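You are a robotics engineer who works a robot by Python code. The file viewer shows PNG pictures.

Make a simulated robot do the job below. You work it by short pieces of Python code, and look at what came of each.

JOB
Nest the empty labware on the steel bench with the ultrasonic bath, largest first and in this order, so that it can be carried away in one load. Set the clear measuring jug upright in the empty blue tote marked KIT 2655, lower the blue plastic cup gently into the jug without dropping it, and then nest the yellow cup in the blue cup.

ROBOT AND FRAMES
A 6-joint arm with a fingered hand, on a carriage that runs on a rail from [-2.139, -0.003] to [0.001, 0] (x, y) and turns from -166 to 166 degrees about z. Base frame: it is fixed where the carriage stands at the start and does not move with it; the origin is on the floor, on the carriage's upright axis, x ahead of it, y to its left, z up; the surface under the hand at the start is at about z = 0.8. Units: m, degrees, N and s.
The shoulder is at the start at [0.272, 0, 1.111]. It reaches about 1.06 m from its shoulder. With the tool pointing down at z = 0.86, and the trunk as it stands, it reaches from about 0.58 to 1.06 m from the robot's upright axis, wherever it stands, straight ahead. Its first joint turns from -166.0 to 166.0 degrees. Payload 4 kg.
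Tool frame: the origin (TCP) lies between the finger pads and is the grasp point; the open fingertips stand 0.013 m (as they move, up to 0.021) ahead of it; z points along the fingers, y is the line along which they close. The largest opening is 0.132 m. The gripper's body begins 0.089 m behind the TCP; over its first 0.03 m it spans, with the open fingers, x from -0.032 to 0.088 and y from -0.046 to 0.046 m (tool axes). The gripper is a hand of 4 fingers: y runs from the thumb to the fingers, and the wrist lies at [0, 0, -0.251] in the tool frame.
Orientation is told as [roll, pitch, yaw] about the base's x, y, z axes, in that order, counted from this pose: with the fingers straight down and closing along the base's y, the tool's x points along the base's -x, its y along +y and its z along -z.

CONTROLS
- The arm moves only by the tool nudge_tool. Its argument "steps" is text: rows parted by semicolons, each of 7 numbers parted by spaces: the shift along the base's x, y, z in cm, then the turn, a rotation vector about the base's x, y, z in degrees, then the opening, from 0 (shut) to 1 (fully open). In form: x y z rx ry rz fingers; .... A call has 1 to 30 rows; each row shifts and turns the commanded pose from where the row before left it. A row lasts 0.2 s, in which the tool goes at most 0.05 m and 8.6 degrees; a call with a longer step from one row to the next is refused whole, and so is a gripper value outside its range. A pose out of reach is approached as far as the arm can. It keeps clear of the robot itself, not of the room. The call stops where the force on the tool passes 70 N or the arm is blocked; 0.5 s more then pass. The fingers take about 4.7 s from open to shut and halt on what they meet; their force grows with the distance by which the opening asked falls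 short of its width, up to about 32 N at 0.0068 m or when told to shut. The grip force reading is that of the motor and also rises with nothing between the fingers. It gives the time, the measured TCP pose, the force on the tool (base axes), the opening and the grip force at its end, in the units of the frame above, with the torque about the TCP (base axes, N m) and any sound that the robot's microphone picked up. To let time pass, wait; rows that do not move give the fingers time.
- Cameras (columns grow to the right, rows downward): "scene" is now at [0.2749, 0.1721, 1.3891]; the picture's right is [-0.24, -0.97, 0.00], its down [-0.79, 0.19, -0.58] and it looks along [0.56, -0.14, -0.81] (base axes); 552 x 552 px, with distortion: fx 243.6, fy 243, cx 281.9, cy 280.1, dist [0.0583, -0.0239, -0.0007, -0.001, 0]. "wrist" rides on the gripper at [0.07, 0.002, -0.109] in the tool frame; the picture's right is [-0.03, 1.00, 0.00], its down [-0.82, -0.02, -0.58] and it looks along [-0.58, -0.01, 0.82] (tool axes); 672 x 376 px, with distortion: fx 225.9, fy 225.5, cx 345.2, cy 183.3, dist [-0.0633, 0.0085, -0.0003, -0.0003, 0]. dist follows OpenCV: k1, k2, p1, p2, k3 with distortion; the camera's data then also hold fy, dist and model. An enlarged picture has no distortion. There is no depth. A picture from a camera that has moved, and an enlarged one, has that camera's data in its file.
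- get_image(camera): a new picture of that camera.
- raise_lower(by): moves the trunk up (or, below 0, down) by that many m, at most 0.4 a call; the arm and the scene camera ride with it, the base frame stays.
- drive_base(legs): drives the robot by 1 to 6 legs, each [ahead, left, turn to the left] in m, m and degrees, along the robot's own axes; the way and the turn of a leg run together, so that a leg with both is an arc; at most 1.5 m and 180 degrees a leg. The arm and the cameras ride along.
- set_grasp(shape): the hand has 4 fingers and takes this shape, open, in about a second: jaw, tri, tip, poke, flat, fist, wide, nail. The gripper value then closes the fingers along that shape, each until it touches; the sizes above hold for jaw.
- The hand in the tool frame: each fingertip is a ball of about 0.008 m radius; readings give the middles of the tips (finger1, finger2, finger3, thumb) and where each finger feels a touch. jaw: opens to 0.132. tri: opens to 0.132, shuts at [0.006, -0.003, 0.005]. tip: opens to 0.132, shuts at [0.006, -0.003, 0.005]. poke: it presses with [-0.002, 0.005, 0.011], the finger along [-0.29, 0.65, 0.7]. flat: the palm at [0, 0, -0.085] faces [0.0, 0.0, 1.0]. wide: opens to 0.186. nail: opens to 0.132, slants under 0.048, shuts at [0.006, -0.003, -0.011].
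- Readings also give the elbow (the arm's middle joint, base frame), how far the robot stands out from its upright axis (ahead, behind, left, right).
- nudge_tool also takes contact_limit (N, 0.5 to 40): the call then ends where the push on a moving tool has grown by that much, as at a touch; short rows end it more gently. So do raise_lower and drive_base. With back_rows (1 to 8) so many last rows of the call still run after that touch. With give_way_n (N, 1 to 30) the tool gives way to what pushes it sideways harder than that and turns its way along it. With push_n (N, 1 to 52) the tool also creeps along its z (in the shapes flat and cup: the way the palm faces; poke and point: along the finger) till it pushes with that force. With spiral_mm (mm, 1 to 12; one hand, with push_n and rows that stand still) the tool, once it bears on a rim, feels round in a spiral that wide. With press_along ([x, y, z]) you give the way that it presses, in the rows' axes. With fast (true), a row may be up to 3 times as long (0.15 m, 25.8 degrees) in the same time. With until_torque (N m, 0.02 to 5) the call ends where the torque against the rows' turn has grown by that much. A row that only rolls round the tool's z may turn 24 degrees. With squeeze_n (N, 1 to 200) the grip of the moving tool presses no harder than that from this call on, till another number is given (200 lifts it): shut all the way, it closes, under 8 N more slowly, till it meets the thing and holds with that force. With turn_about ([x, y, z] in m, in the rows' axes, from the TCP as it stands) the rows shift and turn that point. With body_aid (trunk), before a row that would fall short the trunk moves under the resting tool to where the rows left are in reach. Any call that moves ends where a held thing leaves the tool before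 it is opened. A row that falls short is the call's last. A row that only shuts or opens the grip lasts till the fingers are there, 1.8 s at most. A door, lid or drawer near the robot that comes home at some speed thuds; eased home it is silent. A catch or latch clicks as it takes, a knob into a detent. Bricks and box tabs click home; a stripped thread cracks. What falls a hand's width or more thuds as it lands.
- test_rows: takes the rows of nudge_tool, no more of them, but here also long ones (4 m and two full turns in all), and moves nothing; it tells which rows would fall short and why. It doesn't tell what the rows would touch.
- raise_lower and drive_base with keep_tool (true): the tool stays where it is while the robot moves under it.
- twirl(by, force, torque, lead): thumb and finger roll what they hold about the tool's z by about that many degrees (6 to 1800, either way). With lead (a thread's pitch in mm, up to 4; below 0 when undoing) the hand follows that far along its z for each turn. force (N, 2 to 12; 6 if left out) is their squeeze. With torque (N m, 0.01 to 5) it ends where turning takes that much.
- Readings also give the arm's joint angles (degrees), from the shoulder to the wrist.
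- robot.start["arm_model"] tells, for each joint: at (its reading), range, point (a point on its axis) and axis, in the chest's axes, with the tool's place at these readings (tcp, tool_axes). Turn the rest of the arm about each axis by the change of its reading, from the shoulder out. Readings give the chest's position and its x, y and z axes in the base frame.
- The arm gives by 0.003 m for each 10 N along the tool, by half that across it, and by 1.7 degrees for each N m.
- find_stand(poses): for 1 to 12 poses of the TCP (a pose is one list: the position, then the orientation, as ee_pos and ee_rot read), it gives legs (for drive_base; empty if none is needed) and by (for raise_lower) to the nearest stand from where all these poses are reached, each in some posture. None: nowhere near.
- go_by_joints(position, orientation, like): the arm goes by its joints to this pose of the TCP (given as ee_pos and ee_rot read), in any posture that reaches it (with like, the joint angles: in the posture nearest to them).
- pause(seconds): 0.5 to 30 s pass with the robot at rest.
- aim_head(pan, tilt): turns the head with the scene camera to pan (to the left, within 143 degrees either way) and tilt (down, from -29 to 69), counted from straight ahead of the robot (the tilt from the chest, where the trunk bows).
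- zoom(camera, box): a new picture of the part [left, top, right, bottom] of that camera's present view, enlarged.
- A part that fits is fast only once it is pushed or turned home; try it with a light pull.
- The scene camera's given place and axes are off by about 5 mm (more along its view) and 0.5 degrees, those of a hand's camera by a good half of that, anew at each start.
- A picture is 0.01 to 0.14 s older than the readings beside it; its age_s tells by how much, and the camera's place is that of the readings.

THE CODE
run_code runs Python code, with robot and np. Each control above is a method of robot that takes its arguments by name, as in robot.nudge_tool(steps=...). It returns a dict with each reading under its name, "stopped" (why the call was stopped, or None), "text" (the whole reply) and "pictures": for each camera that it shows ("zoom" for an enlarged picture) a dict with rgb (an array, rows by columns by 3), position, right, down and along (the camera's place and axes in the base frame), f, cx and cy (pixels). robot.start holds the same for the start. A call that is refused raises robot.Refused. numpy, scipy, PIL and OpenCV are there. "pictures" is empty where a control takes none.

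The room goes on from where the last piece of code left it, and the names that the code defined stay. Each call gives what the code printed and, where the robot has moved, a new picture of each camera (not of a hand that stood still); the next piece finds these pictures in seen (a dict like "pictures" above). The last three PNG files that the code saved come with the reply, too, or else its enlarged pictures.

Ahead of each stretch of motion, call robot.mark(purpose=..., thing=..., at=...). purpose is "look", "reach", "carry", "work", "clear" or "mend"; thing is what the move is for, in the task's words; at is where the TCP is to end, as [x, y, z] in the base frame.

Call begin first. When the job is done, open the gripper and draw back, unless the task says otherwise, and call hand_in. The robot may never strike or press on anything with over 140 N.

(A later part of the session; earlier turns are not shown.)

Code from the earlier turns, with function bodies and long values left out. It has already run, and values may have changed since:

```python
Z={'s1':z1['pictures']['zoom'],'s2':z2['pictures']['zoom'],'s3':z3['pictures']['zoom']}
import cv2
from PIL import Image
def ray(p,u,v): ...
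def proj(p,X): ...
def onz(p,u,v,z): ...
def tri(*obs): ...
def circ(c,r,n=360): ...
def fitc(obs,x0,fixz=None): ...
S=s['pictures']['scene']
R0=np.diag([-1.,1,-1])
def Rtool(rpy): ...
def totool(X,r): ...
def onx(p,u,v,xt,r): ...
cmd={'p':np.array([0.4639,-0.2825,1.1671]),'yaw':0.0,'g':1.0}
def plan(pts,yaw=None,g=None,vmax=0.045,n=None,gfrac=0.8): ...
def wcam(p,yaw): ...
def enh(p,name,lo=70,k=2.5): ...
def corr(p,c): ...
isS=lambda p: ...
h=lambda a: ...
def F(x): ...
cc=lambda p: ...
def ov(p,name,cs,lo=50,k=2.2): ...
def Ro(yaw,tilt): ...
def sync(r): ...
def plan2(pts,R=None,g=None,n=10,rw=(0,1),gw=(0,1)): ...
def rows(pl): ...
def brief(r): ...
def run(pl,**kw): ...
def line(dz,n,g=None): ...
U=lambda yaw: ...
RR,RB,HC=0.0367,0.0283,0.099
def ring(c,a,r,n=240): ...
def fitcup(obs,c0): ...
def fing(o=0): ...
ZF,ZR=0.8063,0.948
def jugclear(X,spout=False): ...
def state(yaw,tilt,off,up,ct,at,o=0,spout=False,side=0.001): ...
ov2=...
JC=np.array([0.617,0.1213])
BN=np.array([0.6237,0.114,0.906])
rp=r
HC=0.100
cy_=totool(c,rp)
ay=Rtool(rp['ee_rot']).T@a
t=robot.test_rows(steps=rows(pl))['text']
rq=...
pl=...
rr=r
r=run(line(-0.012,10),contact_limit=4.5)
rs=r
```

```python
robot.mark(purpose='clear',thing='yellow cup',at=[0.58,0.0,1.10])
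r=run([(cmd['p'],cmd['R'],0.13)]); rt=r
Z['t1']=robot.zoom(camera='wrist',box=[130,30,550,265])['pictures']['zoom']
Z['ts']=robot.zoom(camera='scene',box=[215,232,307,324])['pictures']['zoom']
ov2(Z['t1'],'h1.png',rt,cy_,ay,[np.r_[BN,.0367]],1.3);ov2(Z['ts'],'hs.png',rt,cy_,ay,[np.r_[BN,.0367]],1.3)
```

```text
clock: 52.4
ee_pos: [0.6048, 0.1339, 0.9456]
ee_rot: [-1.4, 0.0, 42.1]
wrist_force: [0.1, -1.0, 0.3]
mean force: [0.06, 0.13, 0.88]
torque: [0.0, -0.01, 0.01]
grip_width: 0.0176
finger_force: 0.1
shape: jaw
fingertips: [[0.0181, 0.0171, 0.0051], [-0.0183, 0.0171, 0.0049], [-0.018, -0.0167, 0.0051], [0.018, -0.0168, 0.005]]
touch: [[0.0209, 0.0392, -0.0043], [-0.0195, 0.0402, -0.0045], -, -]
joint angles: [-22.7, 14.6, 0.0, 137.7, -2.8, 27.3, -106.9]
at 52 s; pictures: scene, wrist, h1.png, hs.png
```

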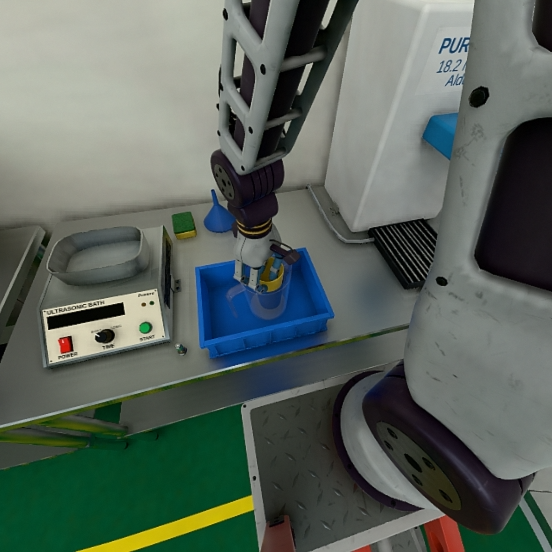

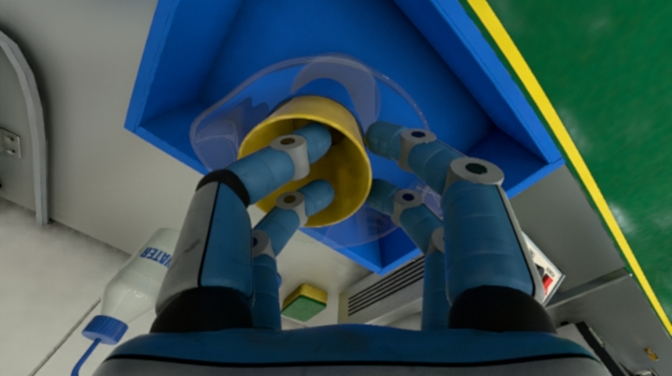

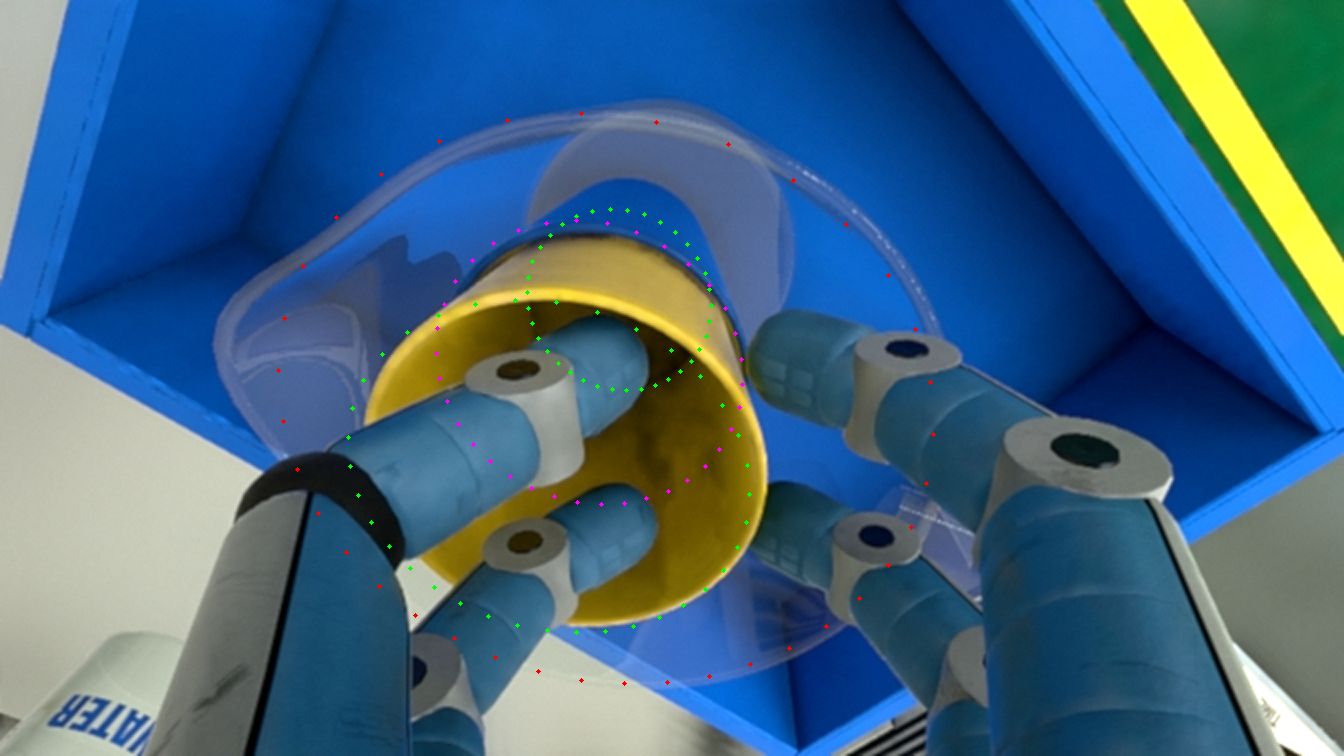

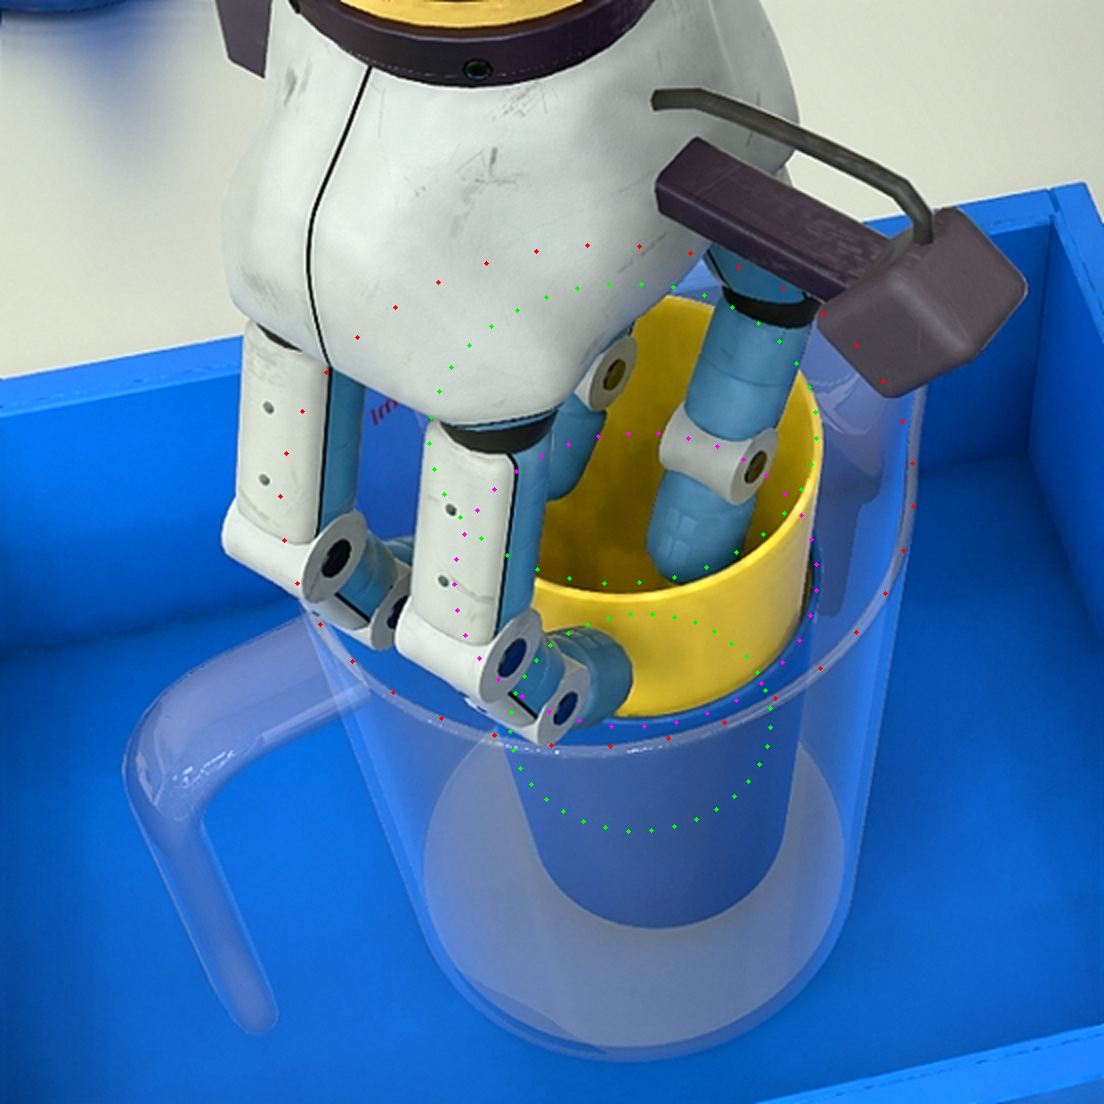

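```python
robot.mark(purpose='clear',thing='yellow cup',at=[0.55,-0.02,1.10])
p0=cmd['p'].copy()
first=[(p0+U(42)*o+[0,0,z],cmd['R'],0.13) for o,z in [(.0005,.002),(.001,.005),(.001,.010),(.001,.018),(.001,.03)]]
cmd['p']=first[-1][0]
rest=plan2([[0.603,0.13,1.05],[0.55,-0.02,1.10]],R=Ro(42,0),g=1.0,n=16,gw=(0.05,1))
cmd['p']=p0
r=run(first+rest[1:]); ru=r
Z['u1']=robot.zoom(camera='wrist',box=[330,70,560,200])['pictures']['zoom']
Z['us']=robot.zoom(camera='scene',box=[215,232,307,324])['pictures']['zoom']
enh(Z['u1'],'h1.png',0,1.3);enh(Z['us'],'hs.png',0,1.3)
```

```text
clock: 56.9
ee_pos: [0.55, -0.0197, 1.0987]
ee_rot: [0.1, 0.1, 42.2]
wrist_force: [-0.2, 0.2, -0.2]
torque: [0.01, -0.01, -0.04]
grip_width: 0.0961
finger_force: 0.0
shape: jaw
fingertips: [[0.0185, 0.0583, 0.006], [-0.0182, 0.0588, 0.0058], [-0.0175, -0.0586, 0.006], [0.0181, -0.059, 0.0059]]
joint angles: [4.0, -12.3, 0.0, 137.3, 0.0, 55.1, -136.1]
at 57 s; pictures: scene, wrist, h1.png, hs.png
```

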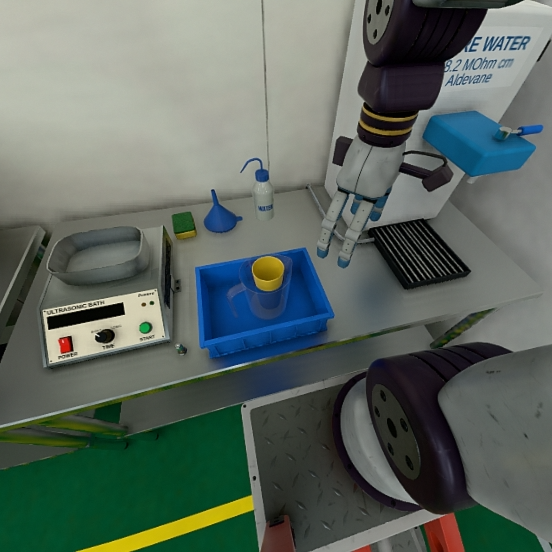

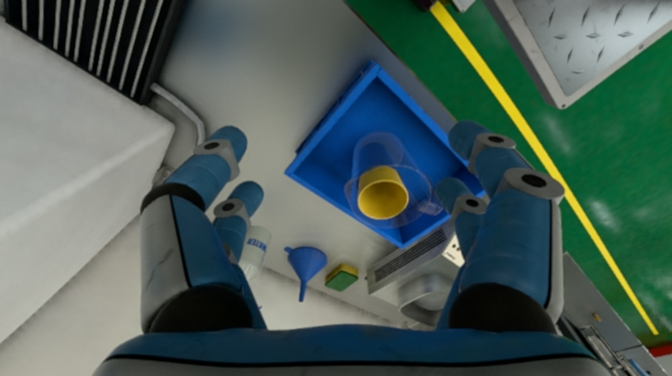

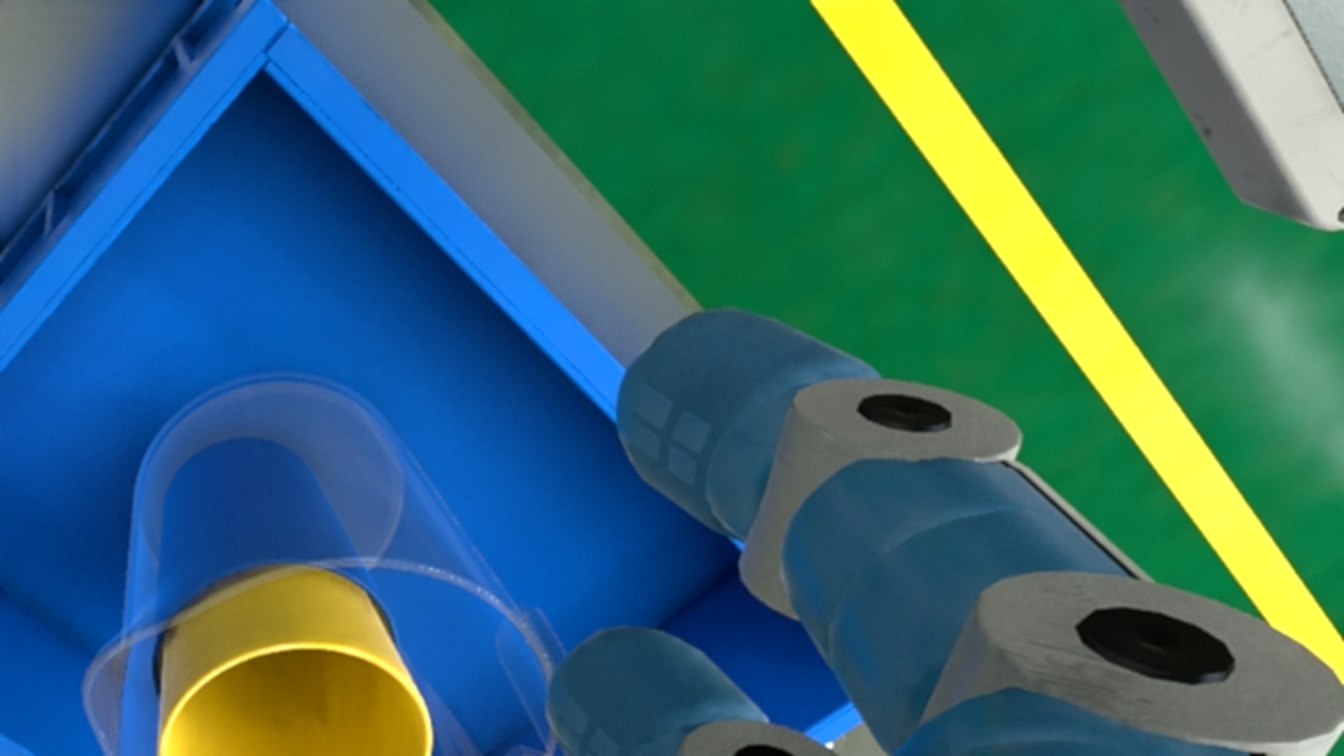

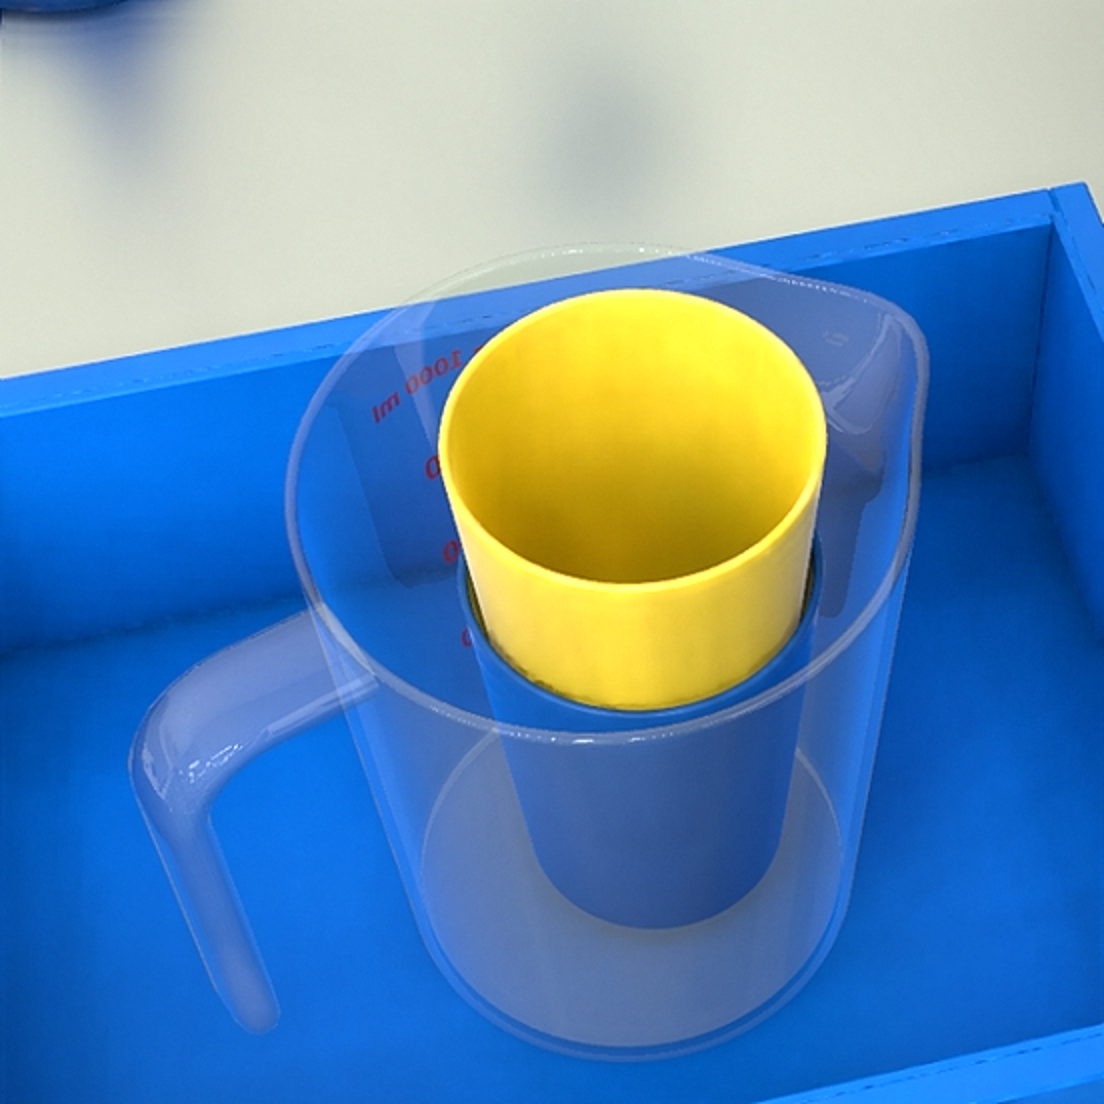

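```python
ys_=h([(439,445),(460,375),(520,318),(630,288),(730,308),(800,365),(828,440),(800,520),(730,572),(630,593),(530,570),(465,515)])
yw_=h([(160,750),(185,692),(240,657),(310,644),(380,665),(425,712)])
print('yellow rim',fitc([(cc(Z['us']),ys_),(cc(Z['u1']),yw_)],[.625,.114,.95,.0367]))
print('blue rim',fitc([(cc(Z['us']),h([(457,575),(475,640),(540,695),(640,719),(730,697),(800,640),(822,570)]))],[.625,.114,.906,.0367],.906))
print('blue base',fitc([(cc(Z['us']),h([(540,862),(580,907),(660,929),(730,908),(775,860)]))],[.625,.114,.806,.028],.807))
Z['us2']=robot.zoom(camera='scene',box=[215,232,307,324])['pictures']['zoom']
d=np.abs(cv2.GaussianBlur(Z['us2']['rgb'].astype(float),(0,0),1.5)-cv2.GaussianBlur(Z['us']['rgb'].astype(float),(0,0),1.5));print(d.mean(),d.max())
Image.fromarray(np.vstack([S['rgb'][100:390],seen['scene']['rgb'][100:390]])).resize((1104,1160),Image.BICUBIC).save('cmp.png')
```

```text
yellow rim (array([0.6241, 0.1129, 0.9507, 0.0366]), np.float64(0.0012867064907541442))
blue rim (array([0.6256, 0.1127, 0.9124, 0.037 ]), np.float64(0.0002812033230931224))
blue base (array([0.6256, 0.1117, 0.804 , 0.0292]), np.float64(6.204601845080648e-05))
0.3136285218636687 5.961005016311702
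at 57 s; pictures: cmp.png
```

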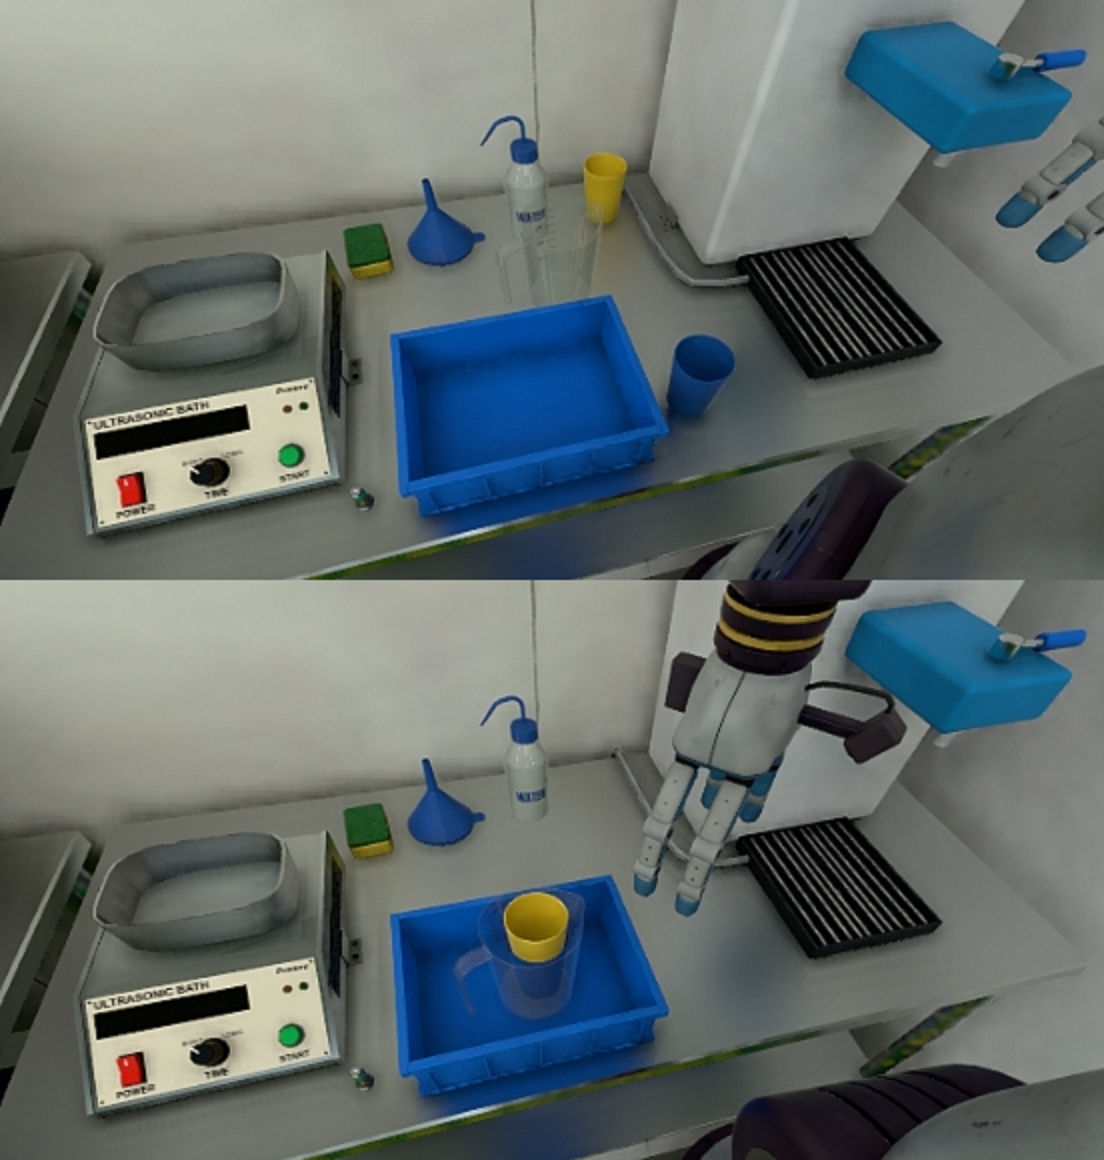

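Request:
hand_in()

```text
Handed in.
```

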